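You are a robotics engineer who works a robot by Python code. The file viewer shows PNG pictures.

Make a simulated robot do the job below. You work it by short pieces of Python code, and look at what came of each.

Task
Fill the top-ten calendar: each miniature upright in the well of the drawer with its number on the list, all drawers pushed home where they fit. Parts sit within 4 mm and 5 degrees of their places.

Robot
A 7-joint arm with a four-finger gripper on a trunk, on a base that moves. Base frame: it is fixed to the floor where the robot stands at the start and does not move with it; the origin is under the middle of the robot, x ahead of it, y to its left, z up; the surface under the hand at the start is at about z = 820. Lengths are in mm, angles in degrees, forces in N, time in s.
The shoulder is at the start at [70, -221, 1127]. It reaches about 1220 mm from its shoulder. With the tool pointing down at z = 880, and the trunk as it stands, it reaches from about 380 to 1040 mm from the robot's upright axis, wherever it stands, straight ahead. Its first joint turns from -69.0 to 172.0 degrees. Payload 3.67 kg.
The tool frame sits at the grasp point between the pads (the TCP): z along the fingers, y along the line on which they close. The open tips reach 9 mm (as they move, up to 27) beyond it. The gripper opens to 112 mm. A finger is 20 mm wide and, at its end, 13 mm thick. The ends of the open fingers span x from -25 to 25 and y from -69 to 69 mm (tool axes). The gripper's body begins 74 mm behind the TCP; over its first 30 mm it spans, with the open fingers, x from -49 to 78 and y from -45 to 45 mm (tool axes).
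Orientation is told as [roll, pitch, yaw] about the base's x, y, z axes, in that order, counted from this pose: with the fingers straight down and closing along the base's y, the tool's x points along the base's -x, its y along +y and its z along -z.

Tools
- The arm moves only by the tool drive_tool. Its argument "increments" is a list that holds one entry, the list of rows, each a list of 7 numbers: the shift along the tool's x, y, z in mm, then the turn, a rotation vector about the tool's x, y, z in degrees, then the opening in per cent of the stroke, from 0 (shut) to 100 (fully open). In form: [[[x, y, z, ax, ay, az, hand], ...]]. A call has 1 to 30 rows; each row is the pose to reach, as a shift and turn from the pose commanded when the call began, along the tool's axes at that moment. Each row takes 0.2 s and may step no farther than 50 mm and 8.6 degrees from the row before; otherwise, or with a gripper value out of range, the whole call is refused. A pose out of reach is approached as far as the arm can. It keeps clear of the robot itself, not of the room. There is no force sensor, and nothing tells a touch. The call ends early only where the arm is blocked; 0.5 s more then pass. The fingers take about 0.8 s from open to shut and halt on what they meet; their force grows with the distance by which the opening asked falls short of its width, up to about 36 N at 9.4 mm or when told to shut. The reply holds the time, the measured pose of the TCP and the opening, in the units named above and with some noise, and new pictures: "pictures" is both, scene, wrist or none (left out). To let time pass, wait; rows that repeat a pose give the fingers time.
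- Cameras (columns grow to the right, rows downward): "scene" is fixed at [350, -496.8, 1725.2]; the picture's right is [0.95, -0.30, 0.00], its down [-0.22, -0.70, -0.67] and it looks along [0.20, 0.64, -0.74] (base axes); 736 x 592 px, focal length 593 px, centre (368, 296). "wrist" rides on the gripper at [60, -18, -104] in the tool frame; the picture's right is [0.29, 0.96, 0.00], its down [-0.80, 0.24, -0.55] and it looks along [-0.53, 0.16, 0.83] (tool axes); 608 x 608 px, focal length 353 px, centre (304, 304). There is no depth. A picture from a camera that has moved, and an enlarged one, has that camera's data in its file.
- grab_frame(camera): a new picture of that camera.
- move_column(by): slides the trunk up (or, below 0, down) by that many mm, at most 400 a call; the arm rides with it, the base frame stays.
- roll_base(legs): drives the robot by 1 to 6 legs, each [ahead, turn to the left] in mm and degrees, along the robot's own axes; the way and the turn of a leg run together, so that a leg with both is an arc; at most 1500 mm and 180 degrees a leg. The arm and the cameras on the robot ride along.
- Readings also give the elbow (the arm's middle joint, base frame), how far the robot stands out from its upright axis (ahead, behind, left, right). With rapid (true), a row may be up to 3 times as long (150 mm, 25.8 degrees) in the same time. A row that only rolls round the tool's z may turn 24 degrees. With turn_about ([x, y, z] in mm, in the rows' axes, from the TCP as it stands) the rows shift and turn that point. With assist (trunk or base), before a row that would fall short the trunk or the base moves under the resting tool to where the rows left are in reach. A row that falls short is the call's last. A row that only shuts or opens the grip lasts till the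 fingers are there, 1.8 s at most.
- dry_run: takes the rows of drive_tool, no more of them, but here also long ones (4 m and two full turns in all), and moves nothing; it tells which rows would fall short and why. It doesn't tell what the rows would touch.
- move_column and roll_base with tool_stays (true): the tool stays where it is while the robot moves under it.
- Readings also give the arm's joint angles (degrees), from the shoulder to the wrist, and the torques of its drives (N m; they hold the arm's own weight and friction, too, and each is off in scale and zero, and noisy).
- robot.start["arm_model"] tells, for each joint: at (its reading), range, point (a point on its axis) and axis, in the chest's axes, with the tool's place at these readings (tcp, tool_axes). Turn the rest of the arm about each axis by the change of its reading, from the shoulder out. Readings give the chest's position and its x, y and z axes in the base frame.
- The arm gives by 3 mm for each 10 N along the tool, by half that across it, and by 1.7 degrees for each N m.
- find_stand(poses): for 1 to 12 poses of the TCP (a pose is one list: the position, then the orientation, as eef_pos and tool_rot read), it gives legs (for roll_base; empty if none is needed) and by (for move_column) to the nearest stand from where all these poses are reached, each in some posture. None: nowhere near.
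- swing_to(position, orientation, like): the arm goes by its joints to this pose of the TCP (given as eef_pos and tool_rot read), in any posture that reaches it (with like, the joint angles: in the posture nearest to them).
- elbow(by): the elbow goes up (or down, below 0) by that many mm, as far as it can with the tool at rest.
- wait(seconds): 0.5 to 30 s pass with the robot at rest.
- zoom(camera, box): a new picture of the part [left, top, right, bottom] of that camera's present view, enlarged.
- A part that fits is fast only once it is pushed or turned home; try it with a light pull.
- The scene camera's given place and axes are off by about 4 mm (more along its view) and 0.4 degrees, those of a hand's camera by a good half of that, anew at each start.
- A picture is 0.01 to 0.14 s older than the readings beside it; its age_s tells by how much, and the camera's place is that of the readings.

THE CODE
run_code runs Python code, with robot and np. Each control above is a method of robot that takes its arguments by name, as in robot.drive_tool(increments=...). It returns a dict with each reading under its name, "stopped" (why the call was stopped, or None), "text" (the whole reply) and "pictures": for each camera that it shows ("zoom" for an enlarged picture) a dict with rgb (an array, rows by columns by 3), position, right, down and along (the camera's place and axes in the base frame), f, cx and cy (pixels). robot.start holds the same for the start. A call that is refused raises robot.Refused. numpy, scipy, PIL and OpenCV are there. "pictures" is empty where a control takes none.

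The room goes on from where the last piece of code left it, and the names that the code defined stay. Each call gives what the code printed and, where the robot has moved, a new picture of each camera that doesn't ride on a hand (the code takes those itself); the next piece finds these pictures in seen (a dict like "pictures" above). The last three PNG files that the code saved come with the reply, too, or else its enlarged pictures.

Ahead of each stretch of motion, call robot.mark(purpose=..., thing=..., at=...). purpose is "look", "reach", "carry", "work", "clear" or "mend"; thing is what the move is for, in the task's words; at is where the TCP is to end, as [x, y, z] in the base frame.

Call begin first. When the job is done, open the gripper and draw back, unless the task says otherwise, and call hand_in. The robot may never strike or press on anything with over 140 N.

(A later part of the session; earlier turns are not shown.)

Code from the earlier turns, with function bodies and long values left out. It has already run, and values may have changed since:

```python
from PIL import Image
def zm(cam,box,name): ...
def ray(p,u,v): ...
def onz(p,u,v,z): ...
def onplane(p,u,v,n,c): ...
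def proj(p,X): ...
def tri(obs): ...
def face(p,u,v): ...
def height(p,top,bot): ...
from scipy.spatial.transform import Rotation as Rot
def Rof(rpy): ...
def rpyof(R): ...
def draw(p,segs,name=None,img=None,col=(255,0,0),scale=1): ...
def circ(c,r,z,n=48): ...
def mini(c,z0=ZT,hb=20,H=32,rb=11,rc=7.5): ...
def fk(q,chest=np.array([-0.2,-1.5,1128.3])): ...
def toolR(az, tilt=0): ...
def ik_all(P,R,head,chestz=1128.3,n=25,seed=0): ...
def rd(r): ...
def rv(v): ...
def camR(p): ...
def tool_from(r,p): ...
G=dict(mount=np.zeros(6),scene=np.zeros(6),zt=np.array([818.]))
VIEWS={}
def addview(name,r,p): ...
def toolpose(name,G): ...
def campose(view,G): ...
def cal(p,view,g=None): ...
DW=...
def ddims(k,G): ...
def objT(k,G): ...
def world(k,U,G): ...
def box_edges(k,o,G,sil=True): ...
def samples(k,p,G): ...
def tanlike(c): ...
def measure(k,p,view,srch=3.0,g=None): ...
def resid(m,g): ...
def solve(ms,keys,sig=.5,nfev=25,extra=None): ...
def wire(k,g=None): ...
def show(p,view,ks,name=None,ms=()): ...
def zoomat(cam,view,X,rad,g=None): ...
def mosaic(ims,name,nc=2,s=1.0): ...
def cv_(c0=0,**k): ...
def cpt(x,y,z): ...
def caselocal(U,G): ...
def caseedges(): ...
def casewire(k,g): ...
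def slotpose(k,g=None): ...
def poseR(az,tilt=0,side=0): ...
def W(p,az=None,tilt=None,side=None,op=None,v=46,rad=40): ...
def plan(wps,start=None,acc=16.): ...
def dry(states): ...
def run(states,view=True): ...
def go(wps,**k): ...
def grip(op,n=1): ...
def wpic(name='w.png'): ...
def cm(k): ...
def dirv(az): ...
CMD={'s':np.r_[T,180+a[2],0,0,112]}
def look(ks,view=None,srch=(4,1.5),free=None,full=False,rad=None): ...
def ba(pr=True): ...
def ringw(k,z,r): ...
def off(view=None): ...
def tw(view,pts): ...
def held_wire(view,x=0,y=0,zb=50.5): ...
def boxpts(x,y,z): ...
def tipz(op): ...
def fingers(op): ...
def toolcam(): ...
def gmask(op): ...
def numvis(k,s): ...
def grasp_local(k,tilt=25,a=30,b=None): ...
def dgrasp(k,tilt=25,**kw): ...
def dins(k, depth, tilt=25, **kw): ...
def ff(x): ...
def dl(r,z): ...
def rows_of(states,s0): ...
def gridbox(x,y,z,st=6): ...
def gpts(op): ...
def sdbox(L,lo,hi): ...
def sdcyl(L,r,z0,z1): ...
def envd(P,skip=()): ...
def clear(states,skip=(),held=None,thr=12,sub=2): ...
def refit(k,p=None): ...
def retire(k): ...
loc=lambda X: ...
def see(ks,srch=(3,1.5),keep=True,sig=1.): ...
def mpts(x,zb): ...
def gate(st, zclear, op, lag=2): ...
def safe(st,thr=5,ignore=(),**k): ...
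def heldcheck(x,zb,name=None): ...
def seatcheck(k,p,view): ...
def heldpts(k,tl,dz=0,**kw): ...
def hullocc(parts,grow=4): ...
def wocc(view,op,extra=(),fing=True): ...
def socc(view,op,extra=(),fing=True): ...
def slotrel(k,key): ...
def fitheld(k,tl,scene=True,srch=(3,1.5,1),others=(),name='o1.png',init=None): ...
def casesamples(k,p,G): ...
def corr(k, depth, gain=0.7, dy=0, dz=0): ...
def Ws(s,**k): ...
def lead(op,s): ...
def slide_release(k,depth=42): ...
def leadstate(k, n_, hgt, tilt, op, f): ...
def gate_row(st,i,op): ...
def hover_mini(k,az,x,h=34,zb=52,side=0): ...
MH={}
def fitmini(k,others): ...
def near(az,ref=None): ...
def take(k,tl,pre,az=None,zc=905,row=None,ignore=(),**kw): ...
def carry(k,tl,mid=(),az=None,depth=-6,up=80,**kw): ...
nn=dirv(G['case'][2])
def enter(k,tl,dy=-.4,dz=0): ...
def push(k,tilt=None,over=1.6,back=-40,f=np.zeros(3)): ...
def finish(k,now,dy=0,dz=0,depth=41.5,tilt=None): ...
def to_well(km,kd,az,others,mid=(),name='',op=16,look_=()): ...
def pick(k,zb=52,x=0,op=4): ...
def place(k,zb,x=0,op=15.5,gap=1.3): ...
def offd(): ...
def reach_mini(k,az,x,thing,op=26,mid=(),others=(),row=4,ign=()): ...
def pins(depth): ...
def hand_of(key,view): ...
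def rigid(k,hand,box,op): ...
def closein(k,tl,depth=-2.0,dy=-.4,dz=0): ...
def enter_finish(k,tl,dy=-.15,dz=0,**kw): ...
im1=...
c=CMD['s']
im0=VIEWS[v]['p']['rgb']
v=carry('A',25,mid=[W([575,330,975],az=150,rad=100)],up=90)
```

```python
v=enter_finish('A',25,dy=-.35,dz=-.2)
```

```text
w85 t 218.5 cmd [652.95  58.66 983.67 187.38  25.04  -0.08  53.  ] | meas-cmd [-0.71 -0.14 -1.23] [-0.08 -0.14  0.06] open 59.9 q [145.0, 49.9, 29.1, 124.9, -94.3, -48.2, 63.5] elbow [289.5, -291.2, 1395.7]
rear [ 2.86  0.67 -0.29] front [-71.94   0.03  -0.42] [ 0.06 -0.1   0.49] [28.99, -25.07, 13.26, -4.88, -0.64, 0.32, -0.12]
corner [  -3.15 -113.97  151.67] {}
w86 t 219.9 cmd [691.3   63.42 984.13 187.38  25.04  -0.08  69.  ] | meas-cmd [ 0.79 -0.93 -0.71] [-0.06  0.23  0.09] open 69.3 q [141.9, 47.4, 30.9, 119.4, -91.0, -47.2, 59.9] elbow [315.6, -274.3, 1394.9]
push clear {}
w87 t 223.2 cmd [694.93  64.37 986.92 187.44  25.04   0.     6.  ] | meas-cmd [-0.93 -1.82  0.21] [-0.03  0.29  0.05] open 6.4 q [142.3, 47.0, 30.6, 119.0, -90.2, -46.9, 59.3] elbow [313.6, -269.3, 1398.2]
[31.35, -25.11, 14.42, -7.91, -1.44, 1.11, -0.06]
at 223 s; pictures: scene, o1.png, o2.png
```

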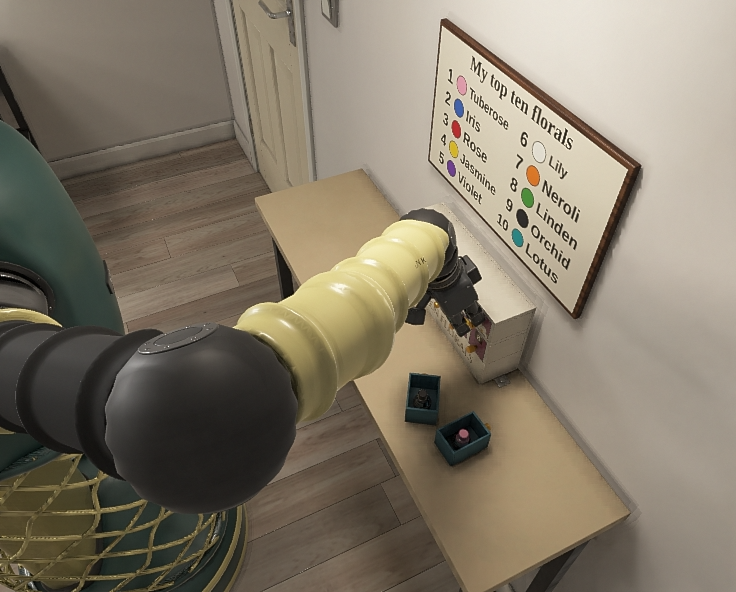

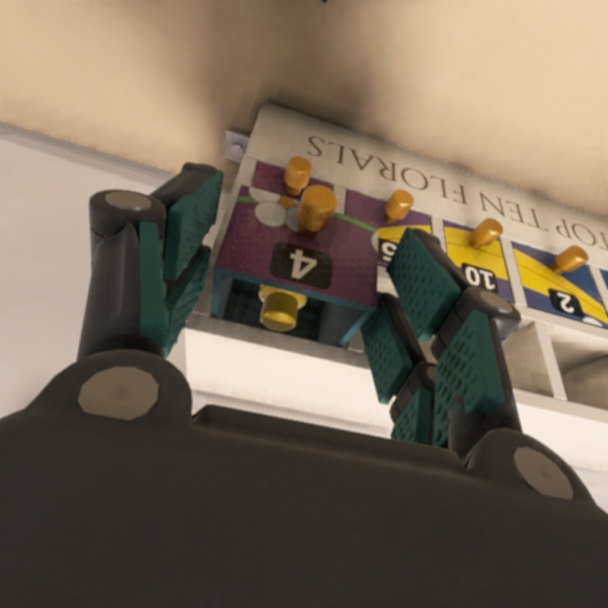

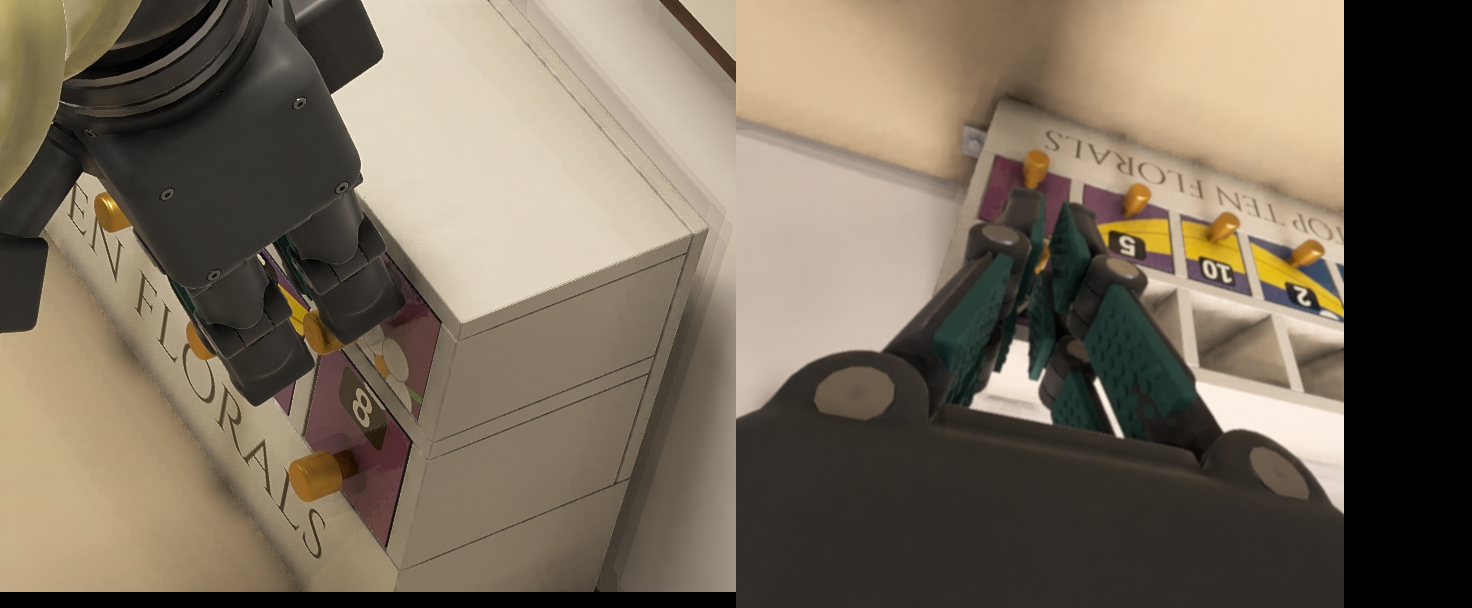

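```python
retire('d_C'); pC,m=refit('d_C'); pD,m=refit('d_D')
for k in ('C','D'):
    az=G['d_'+k][2]
    for tl in (25,20,17,14,10):
        s=np.r_[dgrasp(k,tl),az,tl,0,DW[k][0]+14]; h=s.copy();h[2]+=60
        print(k,tl,clear(np.linspace(h,s,6),thr=20))
c=CMD['s']; g=dgrasp('D',17)
st=plan([W(c[:3]-nn*50,rad=25),W([650,-50,965],az=290,tilt=17,rad=40),W(g+[0,0,60],az=G['d_D'][2]+360,rad=20),W(g,v=16)]); print(len(st),dry(st),clear(st))
mosaic([seatcheck('d_C',pC,'scene'),seatcheck('d_D',pD,'scene')],'o1.png')
```

```text
d_C [614.74  20.37  64.45] 43 0.05
d_D [649.23 -71.61  11.19] 45 0.07
C 25 {'case': (8.7, 4.0), 'd_C': (7.0, 5.0), 'table': (11.8, 5.0)}
C 20 {'d_C': (7.0, 5.0), 'case': (15.2, 5.0), 'table': (15.9, 5.0)}
C 17 {'d_C': (7.0, 5.0), 'case': (19.7, 5.0), 'table': (18.4, 5.0)}
C 14 {'d_C': (7.0, 5.0)}
C 10 {'d_C': (7.0, 5.0)}
D 25 {'wall': (-0.7, 5.0), 'board': (-8.9, 5.0), 'd_D': (7.0, 5.0), 'table': (11.5, 5.0)}
D 20 {'wall': (17.1, 5.0), 'board': (8.2, 0.0), 'd_D': (7.0, 5.0), 'table': (15.6, 5.0)}
D 17 {'board': (18.7, 0.0), 'd_D': (7.0, 5.0), 'table': (18.1, 5.0)}
D 14 {'board': (19.0, 0.0), 'd_D': (7.0, 5.0)}
D 10 {'d_D': (7.0, 5.0)}
29 every row is in reach {'case': (8.1, 0.0), 'd_D': (-3.0, 28.0)}
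at 223 s; pictures: scene, o1.png
```

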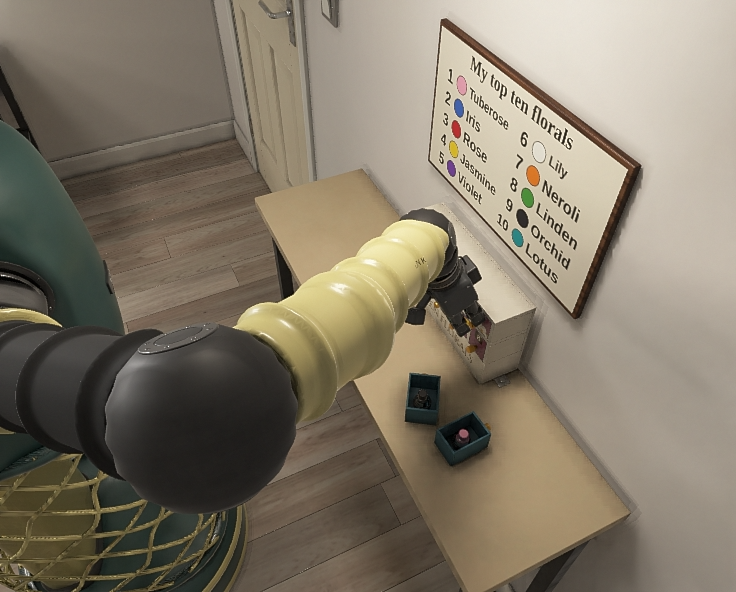

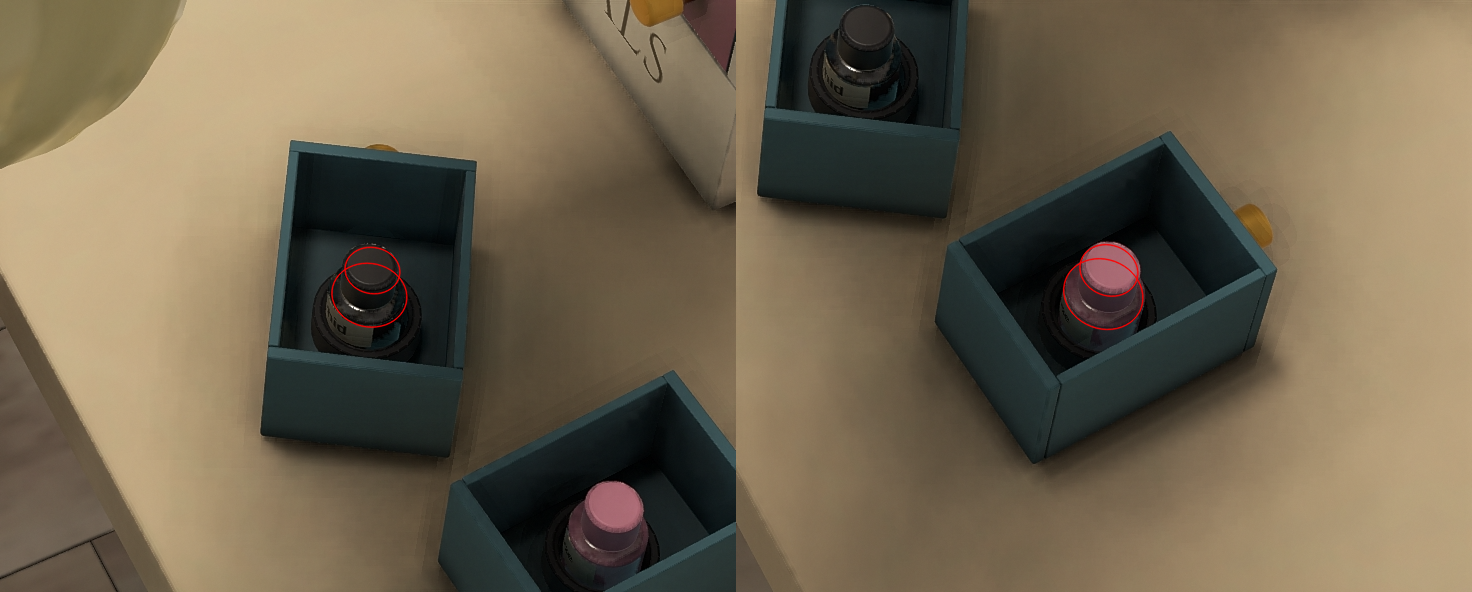

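```python
c=CMD['s']
v=take('D',18,[W(c[:3]-nn*50,rad=25),W([650,-50,962],az=290,tilt=18,rad=40)],az=G['d_D'][2]+360,row=5,ignore=('case','k_A'))
im0=VIEWS[v]['p']['rgb']
v=carry('D',18,mid=[W([620,-40,975],az=285,rad=60)],az=G['case'][2]+180,up=85)
rear,front,e=fitheld('D',18); mosaic([im0,VIEWS[v]['p']['rgb']],'w.png')
```

```text
29 rows; clear {'case': (8.1, 0.0), 'd_D': (6.8, 26.5)} 
w88 t 229.9 cmd [687.78 -64.19 866.81 371.19  18.     0.    43.  ] | meas-cmd [ 1.16 -1.71 -1.17] [0.1  0.01 0.04] open 49.9 q [115.9, 52.6, 46.8, 94.3, -67.1, -83.9, -155.8] elbow [379.1, -294.7, 1250.1]
29 rows; clear {'held:table': (9.5, 0.0), 'board': (11.1, 2.0), 'held:case': (6.4, 28.0)} would fall short: row 26, 27, 28, 29 (row 26: joint 6, 7 at its end (1 is at the shoulder); short by 7.0 mm and 119.0 degrees; another posture of the arm reaches the last pose; with assist the robot looks for a place from which the rows are in reach)
Traceback (most recent call last):
  File "code101", line 5, in <module>
    v=carry('D',18,mid=[W([620,-40,975],az=285,rad=60)],az=G['case'][2]+180,up=85)
  File "code66", line 6, in carry
    st=safe(plan(wps),held=(DW[k][0],heldpts(k,tl,**kw)),ignore=('held:table',),thr=4)
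  File "code45", line 9, in safe
    if bad or 'every row is in reach' not in d: raise RuntimeError('not safe %s'%bad)
                                                ^^^^^^^^^^^^^^^^^^^^^^^^^^^^^^^^^^^^^
RuntimeError: not safe {}
at 230 s; pictures: scene
```

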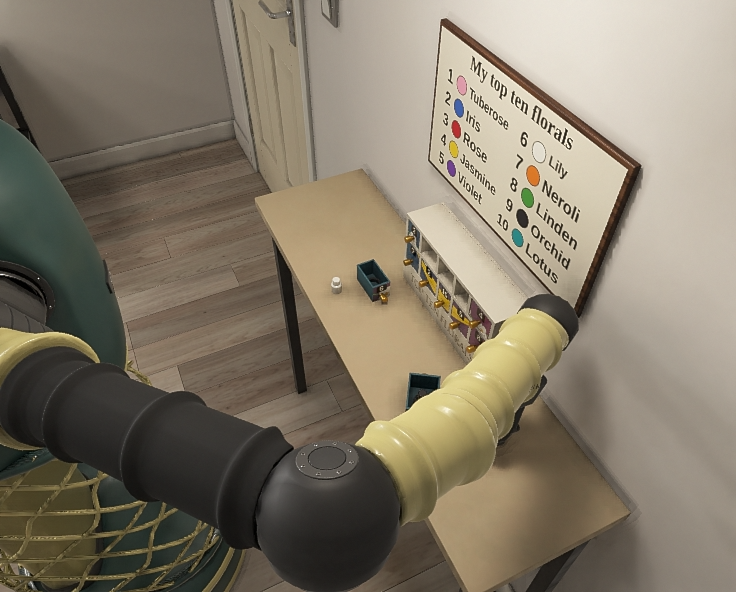

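```python
def rows_of(states,s0):
    Rc=poseR(*s0[3:6]); out=[]; prev=np.zeros(3)
    for s in states:
        r=np.degrees(Rot.from_matrix(Rc.T@poseR(*s[3:6])).as_rotvec()); a=np.linalg.norm(r)
        if a>90:
            r2=r*(a-360)/a
            if np.linalg.norm(r2-prev)<np.linalg.norm(r-prev): r=r2
        prev=r
        out.append([*[round(float(x),3) for x in Rc.T@(s[:3]-s0[:3])],*[round(float(x),4) for x in r],round(float(np.clip(s[6]/1.12,0,100)),2)])
    return out
im0=VIEWS[CMD['view']]['p']['rgb']
v=carry('D',18,mid=[W([620,-40,975],az=285,rad=60)],az=G['case'][2]+180,up=85)
rear,front,e=fitheld('D',18); mosaic([im0,VIEWS[v]['p']['rgb']],'w.png')
```

```text
29 rows; clear {'held:table': (9.5, 0.0), 'board': (11.1, 2.0), 'held:case': (6.4, 28.0)} 
w89 t 236.2 cmd [629.77 169.63 988.41 187.44  18.     0.    43.  ] | meas-cmd [ 0.93 -1.31  0.96] [-0.09  0.21  0.19] open 49.9 q [141.7, 36.6, 35.5, 123.3, -81.4, -48.8, 67.4] elbow [346.6, -191.7, 1443.9]
rear [-4.93 -2.81  2.06] front [-79.72  -2.12   2.88] roll,pitch,yaw [ 0.04  0.63 -0.53] sd [0.25 0.27 0.22 0.23 0.39 0.36] 
n [(42, 0.05), (23, 0.04), (45, 0.15), (198, 0.22), (31, 0.07)] view [-0.24 -0.34  0.22 -0.08  0.   -0.05] hand [-23.86  -0.24  57.06]
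at 236 s; pictures: scene, o1.png, w.png
```

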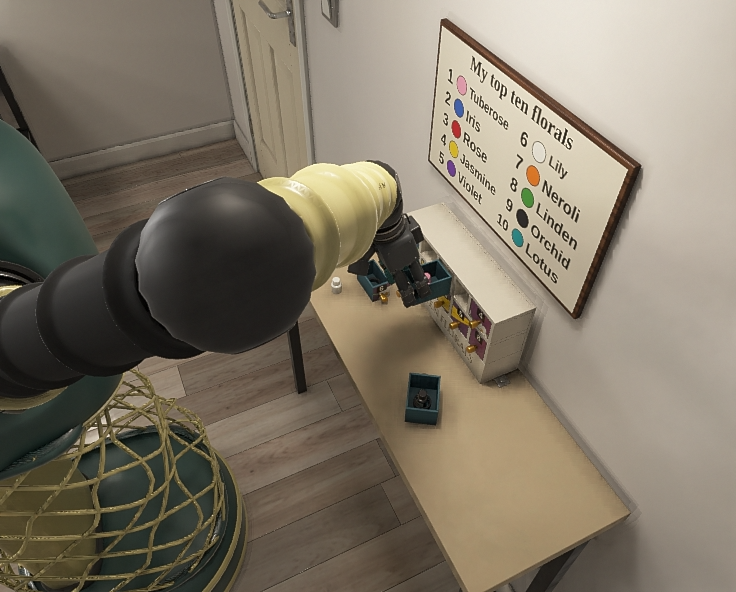

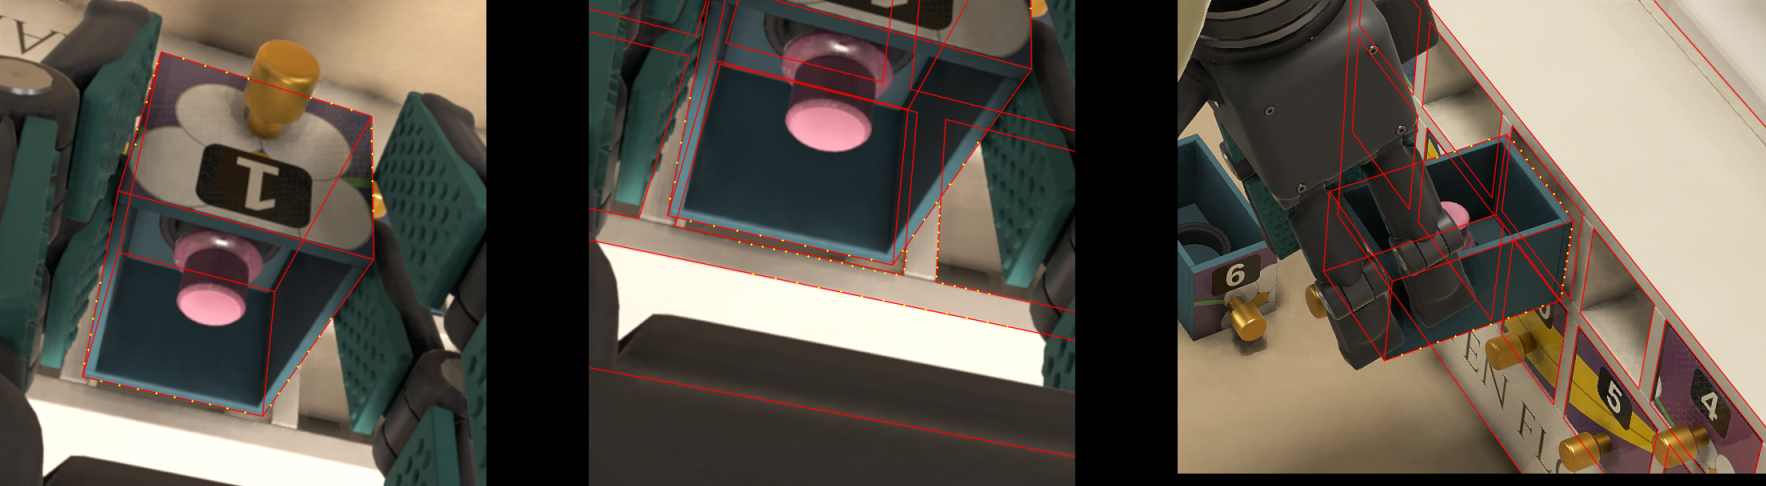

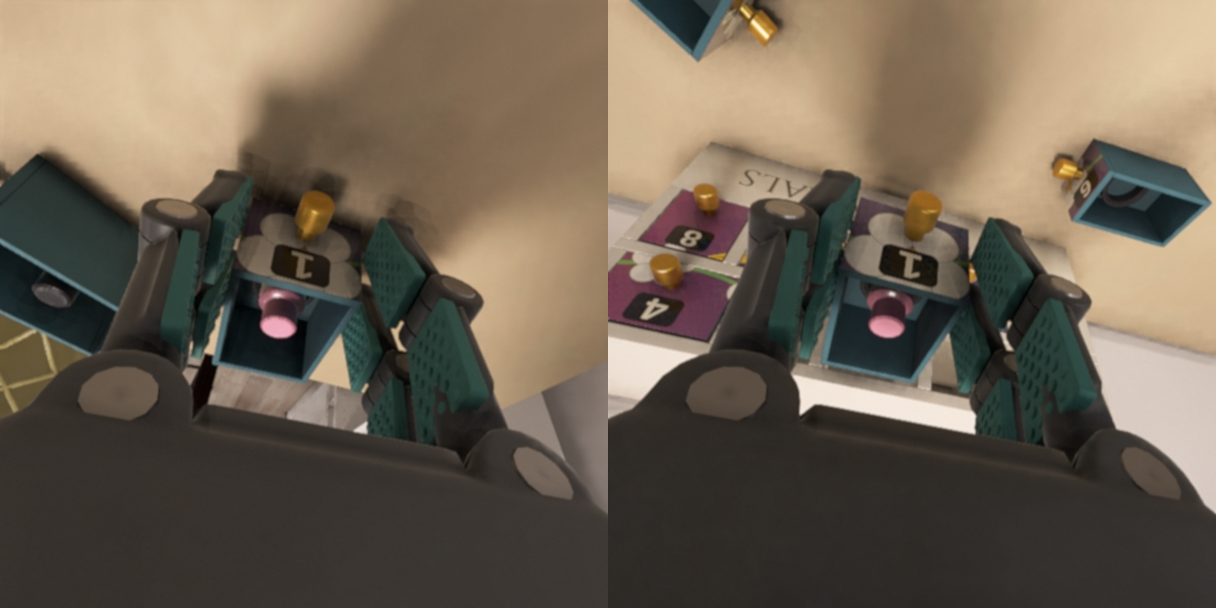

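```python
s=corr('D',-2.8,gain=.5,dy=-.4); print(s-CMD['s']); v=run(plan([Ws(s,v=4)]))
rear,front,e=fitheld('D',18,srch=(1.5,1,.8))
ims=[robot.zoom(camera='wrist',box=b)['pictures']['zoom'] for b in ([185,330,255,400],[275,345,345,415])]
mosaic([show(p,v,['case','d_D@'+v]) for p in ims],'o2.png')
```

```text
[ 1.7   2.3  -2.19  0.27  0.31 -0.02  0.  ]
w90 t 236.9 cmd [631.47 171.93 986.22 187.71  18.31  -0.02  43.  ] | meas-cmd [ 0.05 -0.98 -0.56] [ 0.29 -0.13 -0.17] open 49.9 q [141.4, 36.2, 35.3, 123.5, -82.6, -47.8, 68.7] elbow [350.6, -190.7, 1446.9]
rear [-3.47  0.12 -0.23] front [-78.26   0.87  -0.45] roll,pitch,yaw [ 0.26 -0.17 -0.58] sd [0.24 0.26 0.21 0.22 0.38 0.35] 
n [(44, 0.03), (23, 0.02), (40, 0.12), (205, 0.24), (31, 0.07)] view [-0.35  0.    0.69 -0.09 -0.03  0.03] hand [-23.9   -0.3   57.17]
at 237 s; pictures: scene, o1.png, o2.png
```

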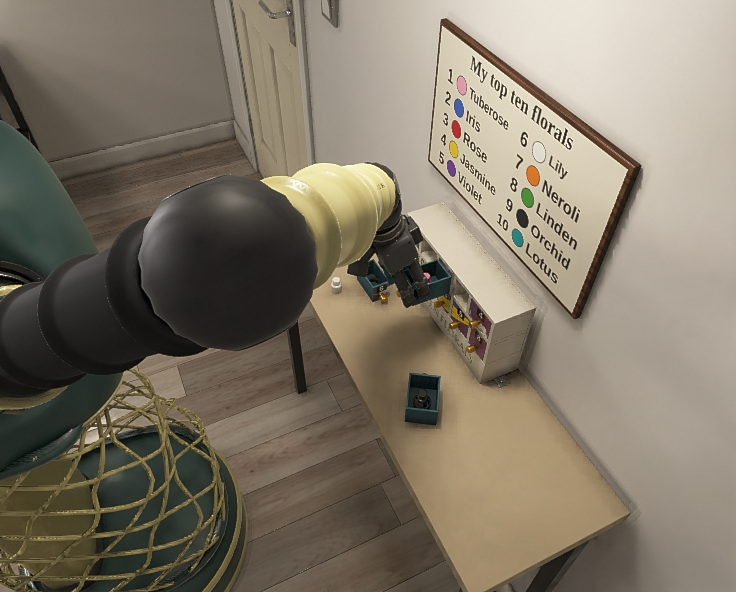

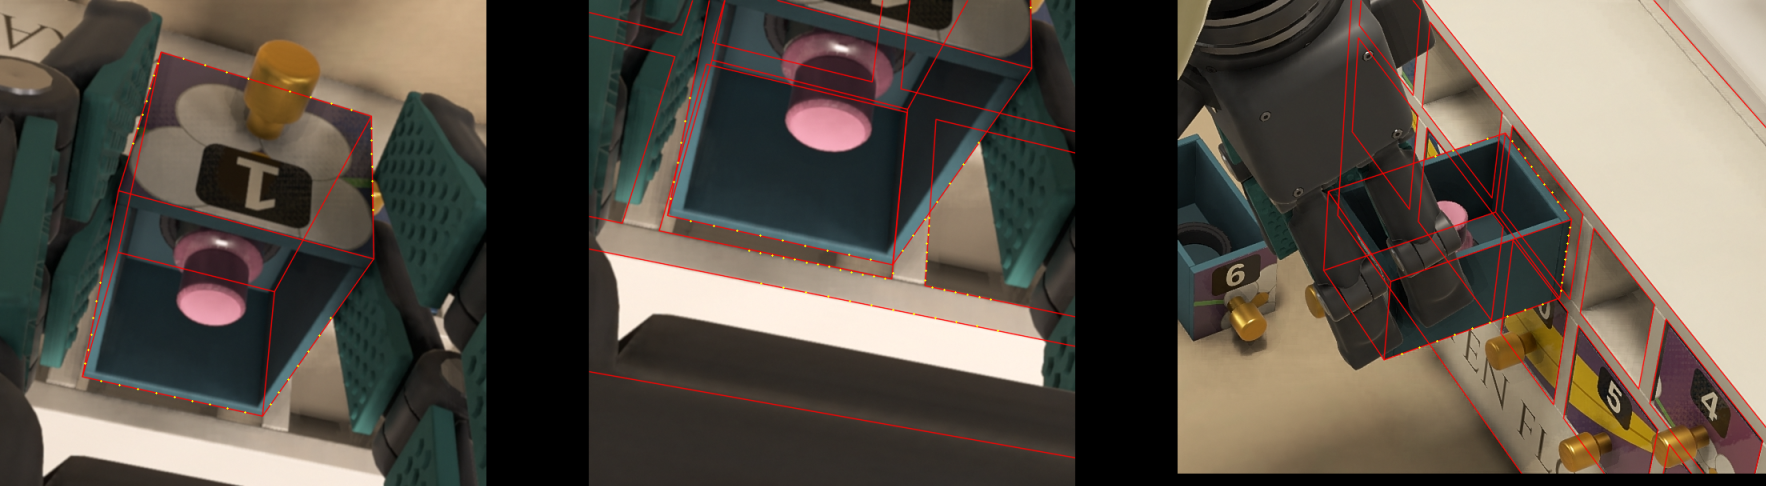

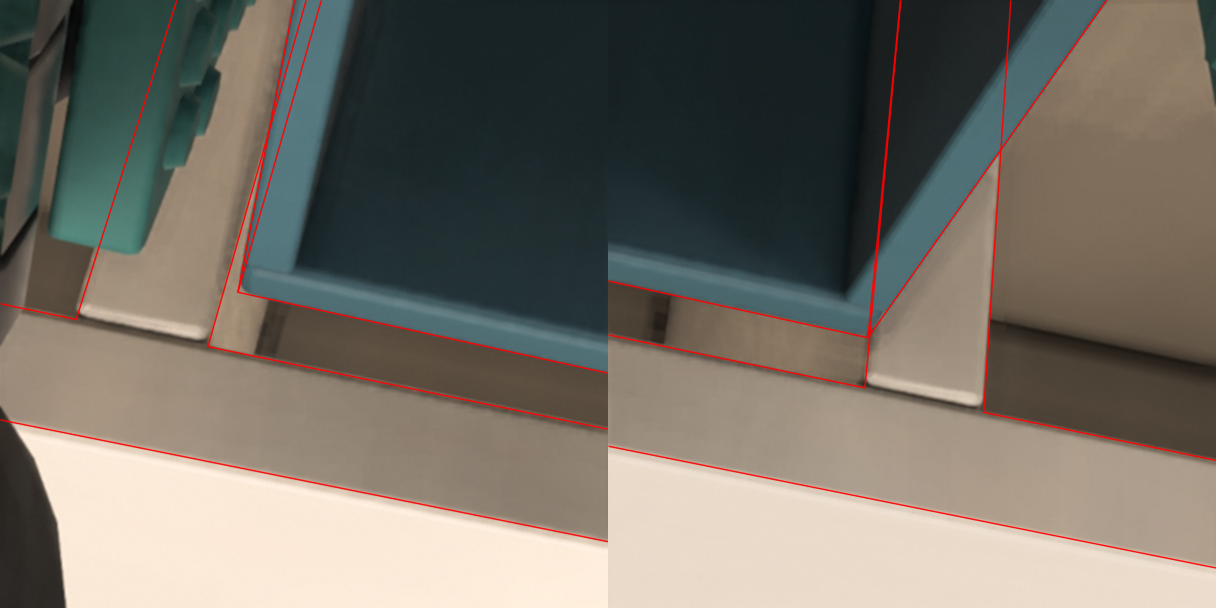

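```python
v=enter_finish('D',18,dy=-.2,dz=-.2,tilt=22)
```

```text
w91 t 237.9 cmd [638.97 172.38 986.62 187.91  18.26  -0.1   43.  ] | meas-cmd [ 0.1  -1.06 -0.99] [ 0.02  0.08 -0.03] open 49.9 q [141.0, 36.0, 35.5, 122.3, -81.7, -48.0, 67.1] elbow [351.8, -191.1, 1445.0]
rear [ 3.92 -0.51 -0.01] front [-70.88  -0.13   0.1 ] [-0.01  0.09 -0.29] [31.97, -14.56, 12.17, -6.66, -0.67, 0.3, -0.06]
corner [ -4.65   0.2  151.23] {}
w92 t 239.2 cmd [676.2  177.47 986.8  187.91  18.26  -0.1   59.  ] | meas-cmd [-0.14 -1.21  2.04] [0.04 0.3  0.  ] open 59.4 q [138.5, 34.7, 36.7, 117.1, -79.3, -48.4, 63.2] elbow [367.7, -179.6, 1438.7]
push clear {}
w93 t 242.2 cmd [681.32 178.08 986.38 187.44  22.     0.     6.  ] | meas-cmd [-1.65 -1.24  0.57] [0.13 0.04 0.1 ] open 6.6 q [138.9, 34.5, 35.8, 118.6, -85.2, -45.8, 68.6] elbow [366.6, -174.5, 1439.8]
[34.09, -12.48, 12.34, -9.54, -1.88, 0.57, -0.02]
at 242 s; pictures: scene, o1.png, o2.png
```

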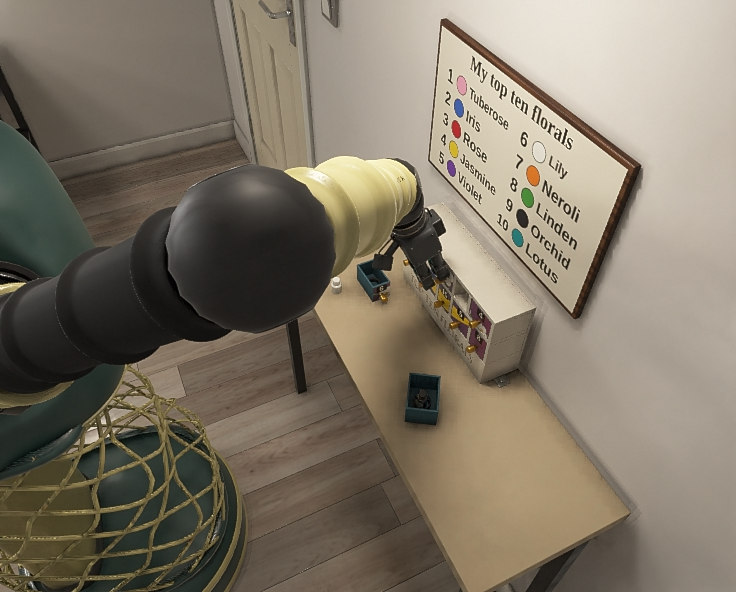

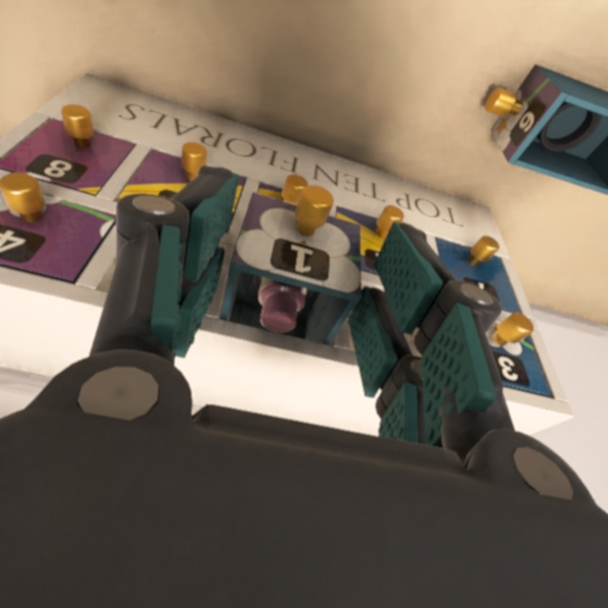

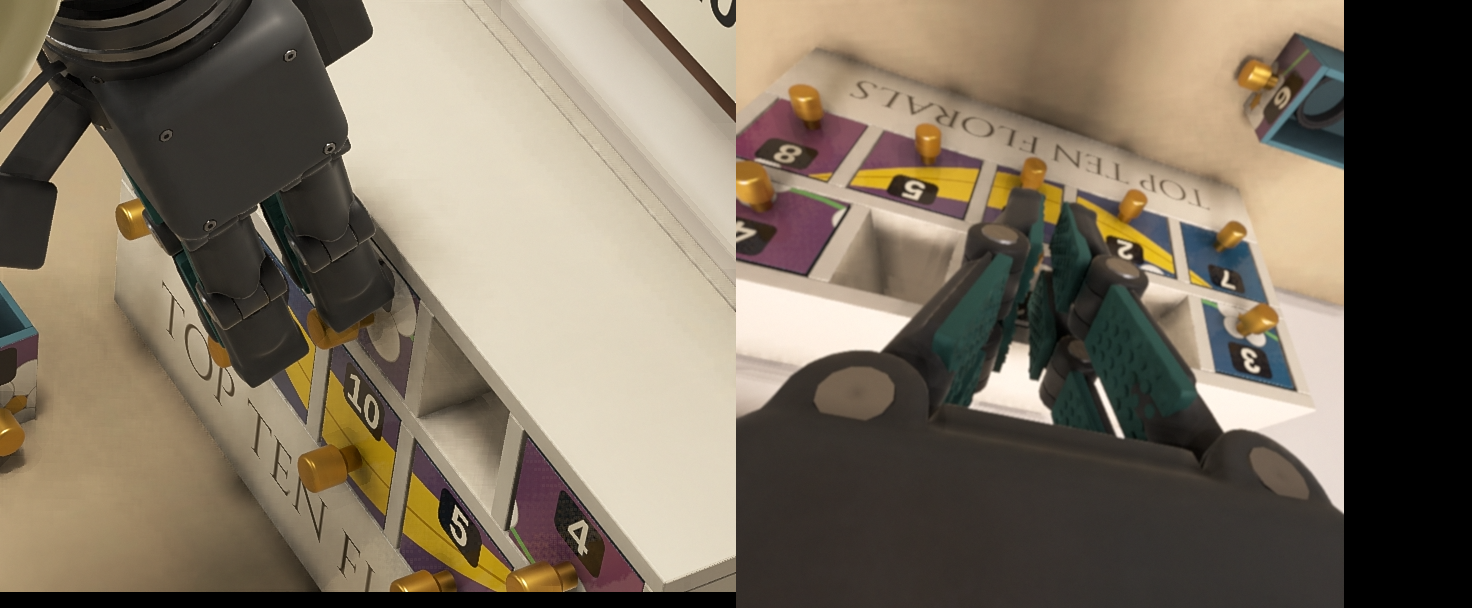

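```python
c=CMD['s']
v=take('C',18,[W(c[:3]-nn*60-[0,0,5],rad=30),W([605,70,945],az=105,tilt=18,rad=30)],az=G['d_C'][2],row=5,ignore=('case','k_D'))
im0=VIEWS[v]['p']['rgb']
v=carry('C',18,mid=[W([590,110,975],az=125,rad=50)],az=G['case'][2]+180,up=70)
rear,front,e=fitheld('C',18); mosaic([im0,VIEWS[v]['p']['rgb']],'w.png')
```

```text
22 rows; clear {'case': (7.3, 0.0), 'k_D': (11.2, 0.0), 'd_C': (6.9, 19.5)} 
w94 t 248.0 cmd [631.62  55.47 866.3   64.45  18.     0.    48.  ] | meas-cmd [ 0.16 -0.28  0.82] [-0.01  0.15  0.05] open 55.3 q [135.7, 18.4, 13.9, 110.6, -52.5, -51.7, 161.9] elbow [421.6, -50.6, 1456.9]
21 rows; clear {'held:table': (9.6, 0.0), 'held:case': (6.4, 20.0)} 
w95 t 252.6 cmd [621.92 231.06 987.89 187.44  18.     0.    48.  ] | meas-cmd [ 1.52 -0.98 -1.89] [ 0.21  0.06 -0.23] open 55.3 q [144.6, 23.8, 31.7, 122.6, -75.3, -39.3, 71.5] elbow [355.7, -92.5, 1502.6]
rear [-5.55 -2.11 -1.28] front [-80.35  -2.02  -0.88] roll,pitch,yaw [ 0.29  0.31 -0.07] sd [0.24 0.26 0.22 0.22 0.37 0.38] 
n [(42, 0.08), (19, 0.03), (31, 0.18), (232, 0.17), (29, 0.05)] view [-0.33 -0.36  0.36 -0.05 -0.08 -0.03] hand [-22.32   0.03  57.12]
at 253 s; pictures: scene, o1.png, w.png
```

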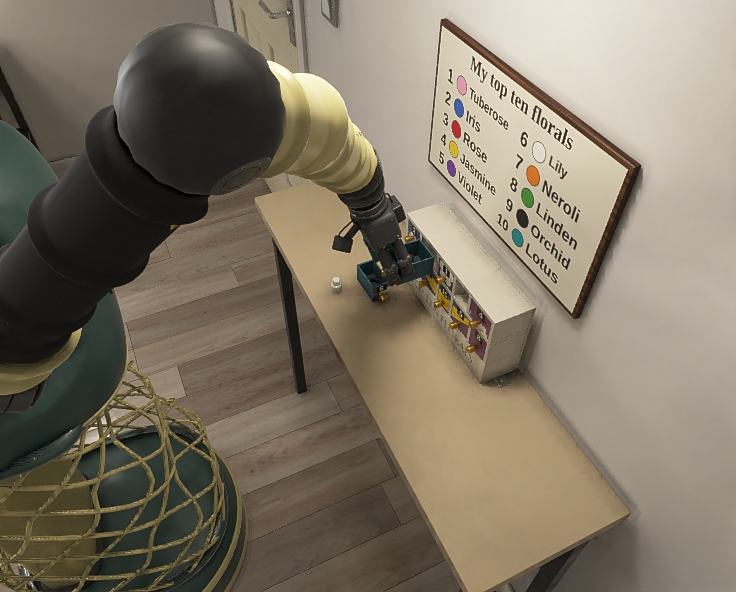

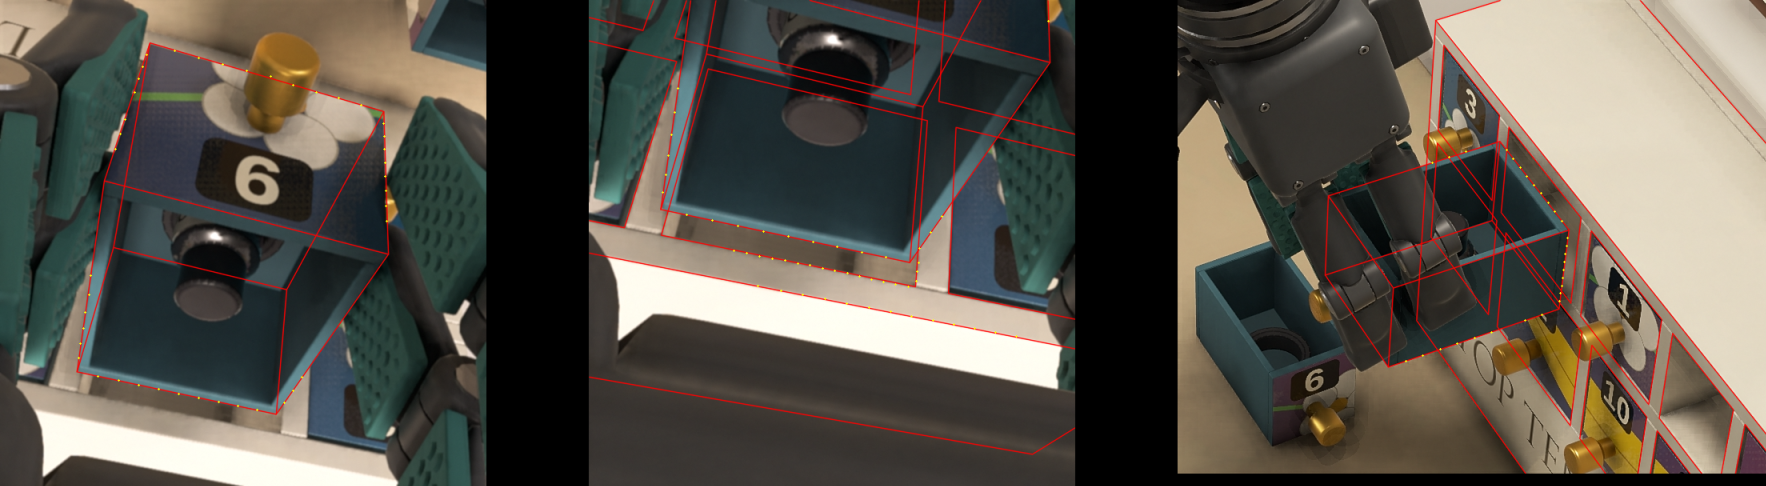

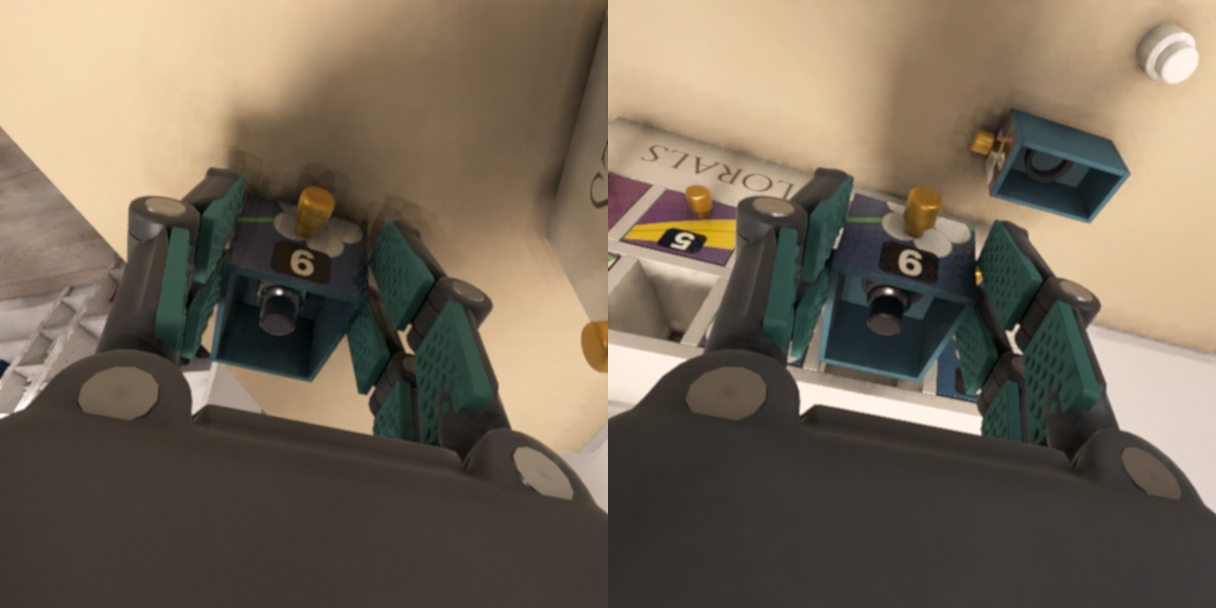

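```python
rear,front,e=closein('C',18,depth=-2.3)
```

```text
step [ 2.93  2.13  1.38  0.08  0.15 -0.15  0.  ]
w96 t 253.4 cmd [624.85 233.19 989.27 187.52  18.15  -0.15  48.  ] | meas-cmd [ 1.12 -0.96 -1.09] [ 0.3   0.2  -0.22] open 55.3 q [144.6, 23.6, 32.0, 122.2, -74.8, -39.5, 71.2] elbow [353.1, -90.1, 1504.9]
rear [-3.1   0.19  0.53] front [-77.9    0.18   0.97] [0.21 0.34 0.  ] [32.71, -6.66, 9.63, -7.76, -0.56, 0.27, -0.03]
at 253 s; pictures: scene, o1.png
```

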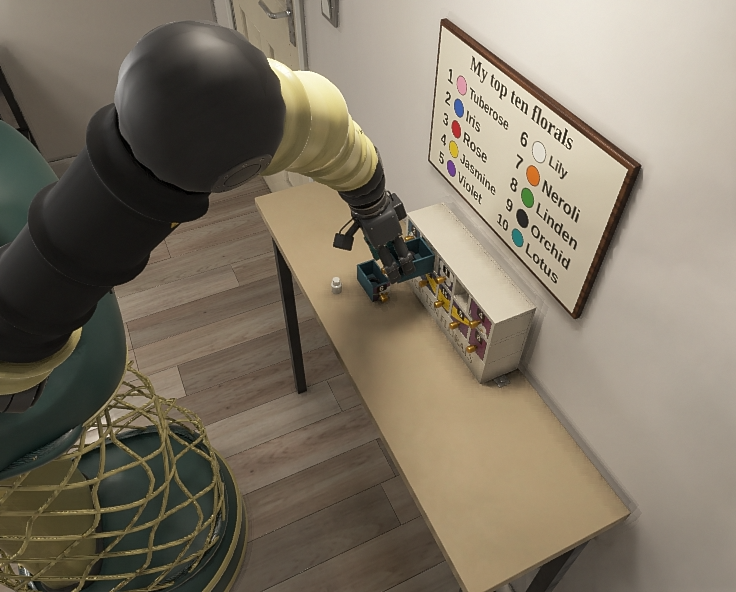

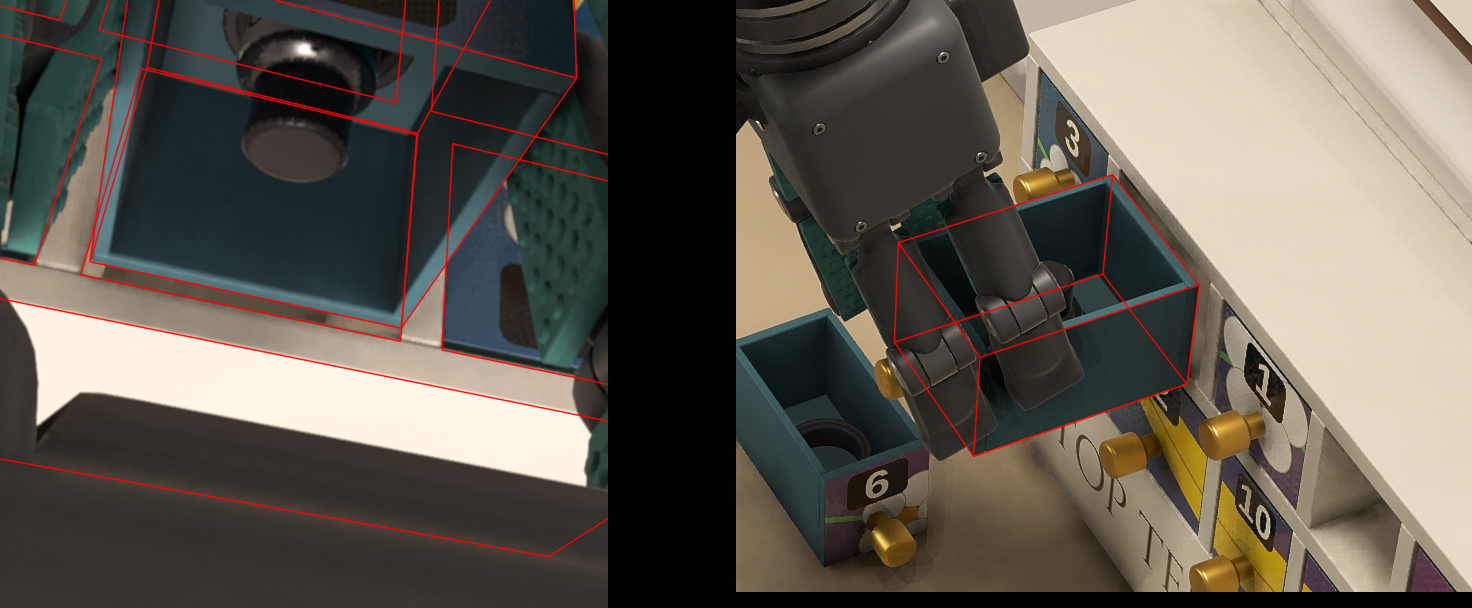

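```python
import inspect
v=enter_finish('C',18,dy=-.2,dz=-.2,tilt=22)
```

```text
w97 t 254.2 cmd [631.89 233.75 988.71 187.54  18.25  -0.22  48.  ] | meas-cmd [ 0.94 -1.2  -0.52] [-0.29  0.1  -0.26] open 55.3 q [144.2, 23.1, 32.0, 121.2, -74.5, -39.9, 70.6] elbow [356.1, -86.3, 1504.5]
rear [ 3.94 -0.44  0.89] front [-70.86  -0.29   1.17] [-0.37  0.21 -0.11] [33.98, -6.85, 9.84, -8.0, -0.68, 0.36, -0.01]
corner [ -3.27  62.23 152.55] {}
w98 t 255.6 cmd [669.1  238.86 988.2  187.54  18.25  -0.22  64.  ] | meas-cmd [ 0.29 -0.76  0.67] [-0.23  0.21 -0.22] open 64.4 q [141.2, 23.0, 33.3, 116.1, -72.7, -41.4, 66.8] elbow [377.8, -80.7, 1486.5]
push clear {}
w99 t 258.5 cmd [672.81 238.98 987.36 187.44  22.     0.     6.  ] | meas-cmd [-0.18 -1.68  0.12] [-0.    0.25 -0.11] open 6.9 q [142.6, 21.9, 31.2, 117.8, -77.9, -37.3, 71.8] elbow [369.8, -73.3, 1495.4]
[34.63, -6.02, 10.28, -10.14, -0.9, 0.55, -0.09]
at 259 s; pictures: scene, o1.png, o2.png
```

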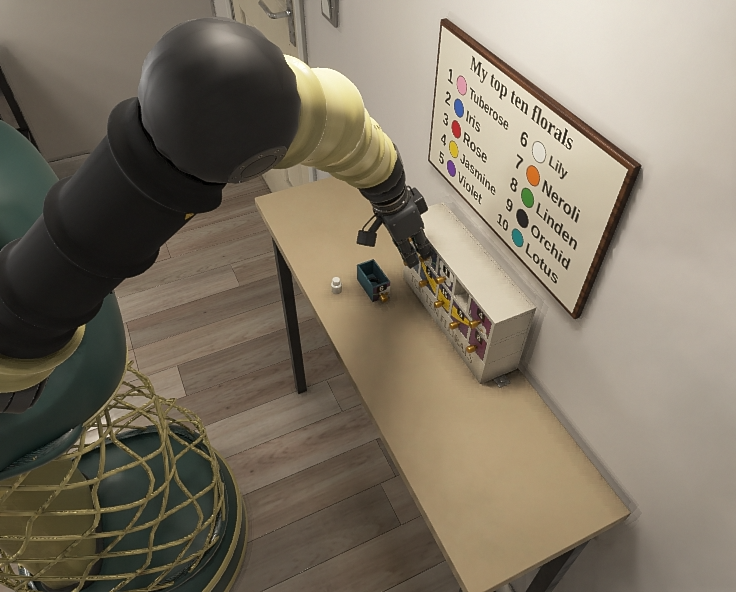

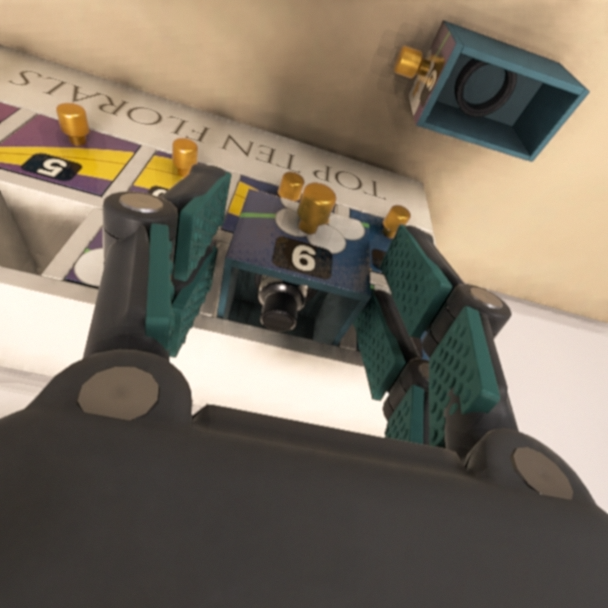

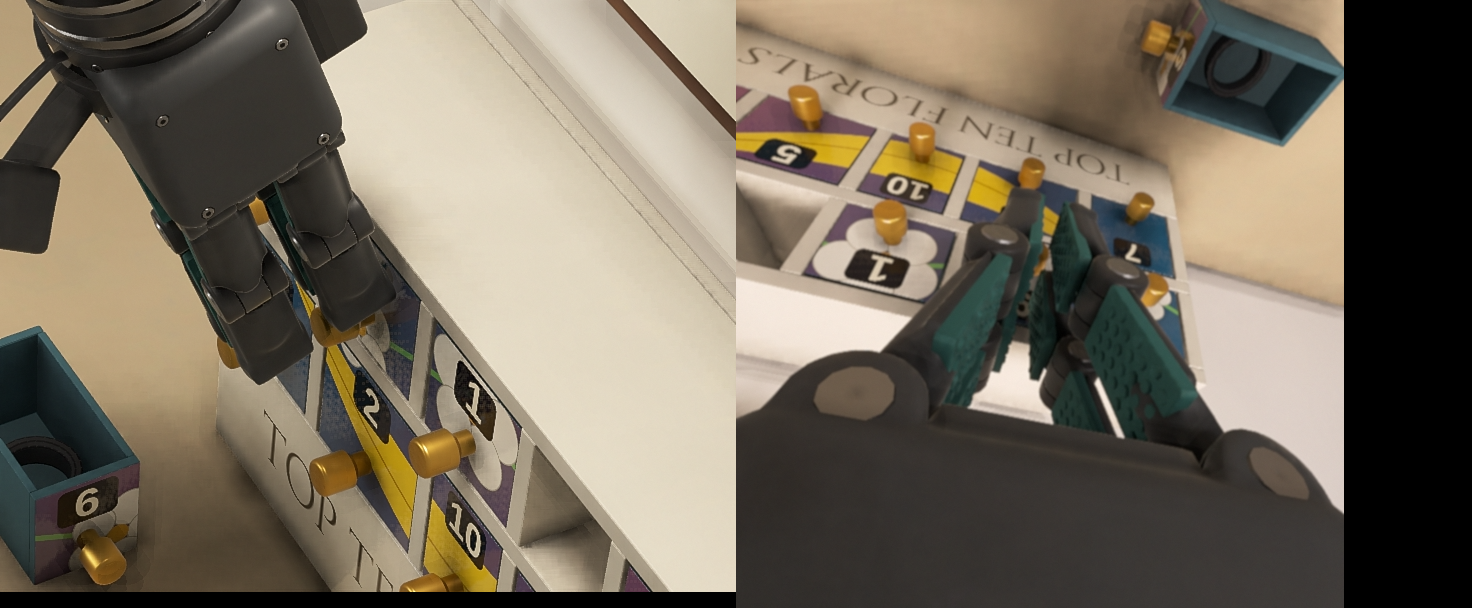

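```python
print(G['d_6'],cm('d_6'),DW['6'],slotpose('6'),slotpose('3'),G['case'])
for az,x in [(189,18.5),(189,15.5),(189,-18.5)]:
    d=cm('d_6'); p=d+[0,0,4]-poseR(az)@[x,0,51.3]
    print(az,x,'release',p,clear(np.r_[p,az,0,0,23],thr=30))
    b=cm('m_white'); p=b-poseR(az)@[x,0,51.3]
    print('   grasp',p,clear(np.r_[p,az,0,0,26],thr=30))
for tl in (15,18,22,25):
    g=dgrasp('6',tl); print(tl,g,clear(np.r_[g,G['d_6'][2]+360,tl,0,54],thr=30))
p=zoomat('scene','scene',(cm('d_6')+cm('m_white'))/2+[0,0,20],80)
show(p,'scene',['d_6','m_white']).save('o1.png') if hasattr(show(p,'scene',['d_6','m_white']),'save') else Image.fromarray(show(p,'scene',['d_6','m_white'])).save('o1.png')
```

```text
[621.41 319.64 -81.02] [621.41 319.64 819.06] (40, 42) [719.22 126.88 961.36] [696.46 301.19 961.36] [712.17 180.85   7.44]
189 18.5 release [639.68 322.54 874.36] {'d_6': (3.1, 0.0), 'case': (4.0, 0.0), 'table': (28.4, 0.0), 'k_3': (4.4, 0.0), 'k_7': (26.1, 0.0)}
   grasp [564.46 336.35 870.36] {'m_white': (4.8, 0.0), 'd_6': (8.0, 0.0), 'table': (24.3, 0.0)}
189 15.5 release [636.72 322.07 874.36] {'d_6': (0.1, 0.0), 'case': (7.0, 0.0), 'table': (28.4, 0.0), 'k_3': (7.2, 0.0), 'k_7': (29.1, 0.0)}
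   grasp [561.5  335.88 870.36] {'m_white': (4.8, 0.0), 'd_6': (11.0, 0.0), 'table': (24.3, 0.0)}
189 -18.5 release [603.14 316.75 874.36] {'m_white': (19.5, 0.0), 'd_6': (3.1, 0.0), 'table': (28.4, 0.0)}
   grasp [527.91 330.56 870.36] {'m_white': (4.8, 0.0), 'table': (24.3, 0.0)}
15 [627.43 281.56 869.37] {'d_6': (7.0, 0.0), 'case': (20.6, 0.0), 'table': (19.2, 0.0), 'k_3': (26.1, 0.0), 'k_B': (26.5, 0.0), 'k_D': (25.9, 0.0), 'k_7': (21.6, 0.0), 'k_C': (24.5, 0.0)}
18 [627.58 280.6  867.72] {'d_6': (7.0, 0.0), 'case': (20.6, 0.0), 'table': (16.7, 0.0), 'k_3': (26.1, 0.0), 'k_B': (25.0, 0.0), 'k_D': (25.7, 0.0), 'k_7': (21.6, 0.0), 'k_C': (24.6, 0.0)}
22 [627.76 279.46 865.44] {'d_6': (7.0, 0.0), 'case': (20.5, 0.0), 'table': (13.3, 0.0), 'k_3': (26.4, 0.0), 'k_B': (23.4, 0.0), 'k_D': (26.8, 0.0), 'k_7': (21.6, 0.0), 'k_C': (24.5, 0.0)}
25 [627.88 278.71 863.68] {'d_6': (7.0, 0.0), 'case': (20.4, 0.0), 'table': (10.9, 0.0), 'k_3': (27.7, 0.0), 'k_B': (22.5, 0.0), 'k_D': (29.1, 0.0), 'k_7': (21.6, 0.0), 'k_C': (24.5, 0.0)}
at 259 s; pictures: o1.png
```

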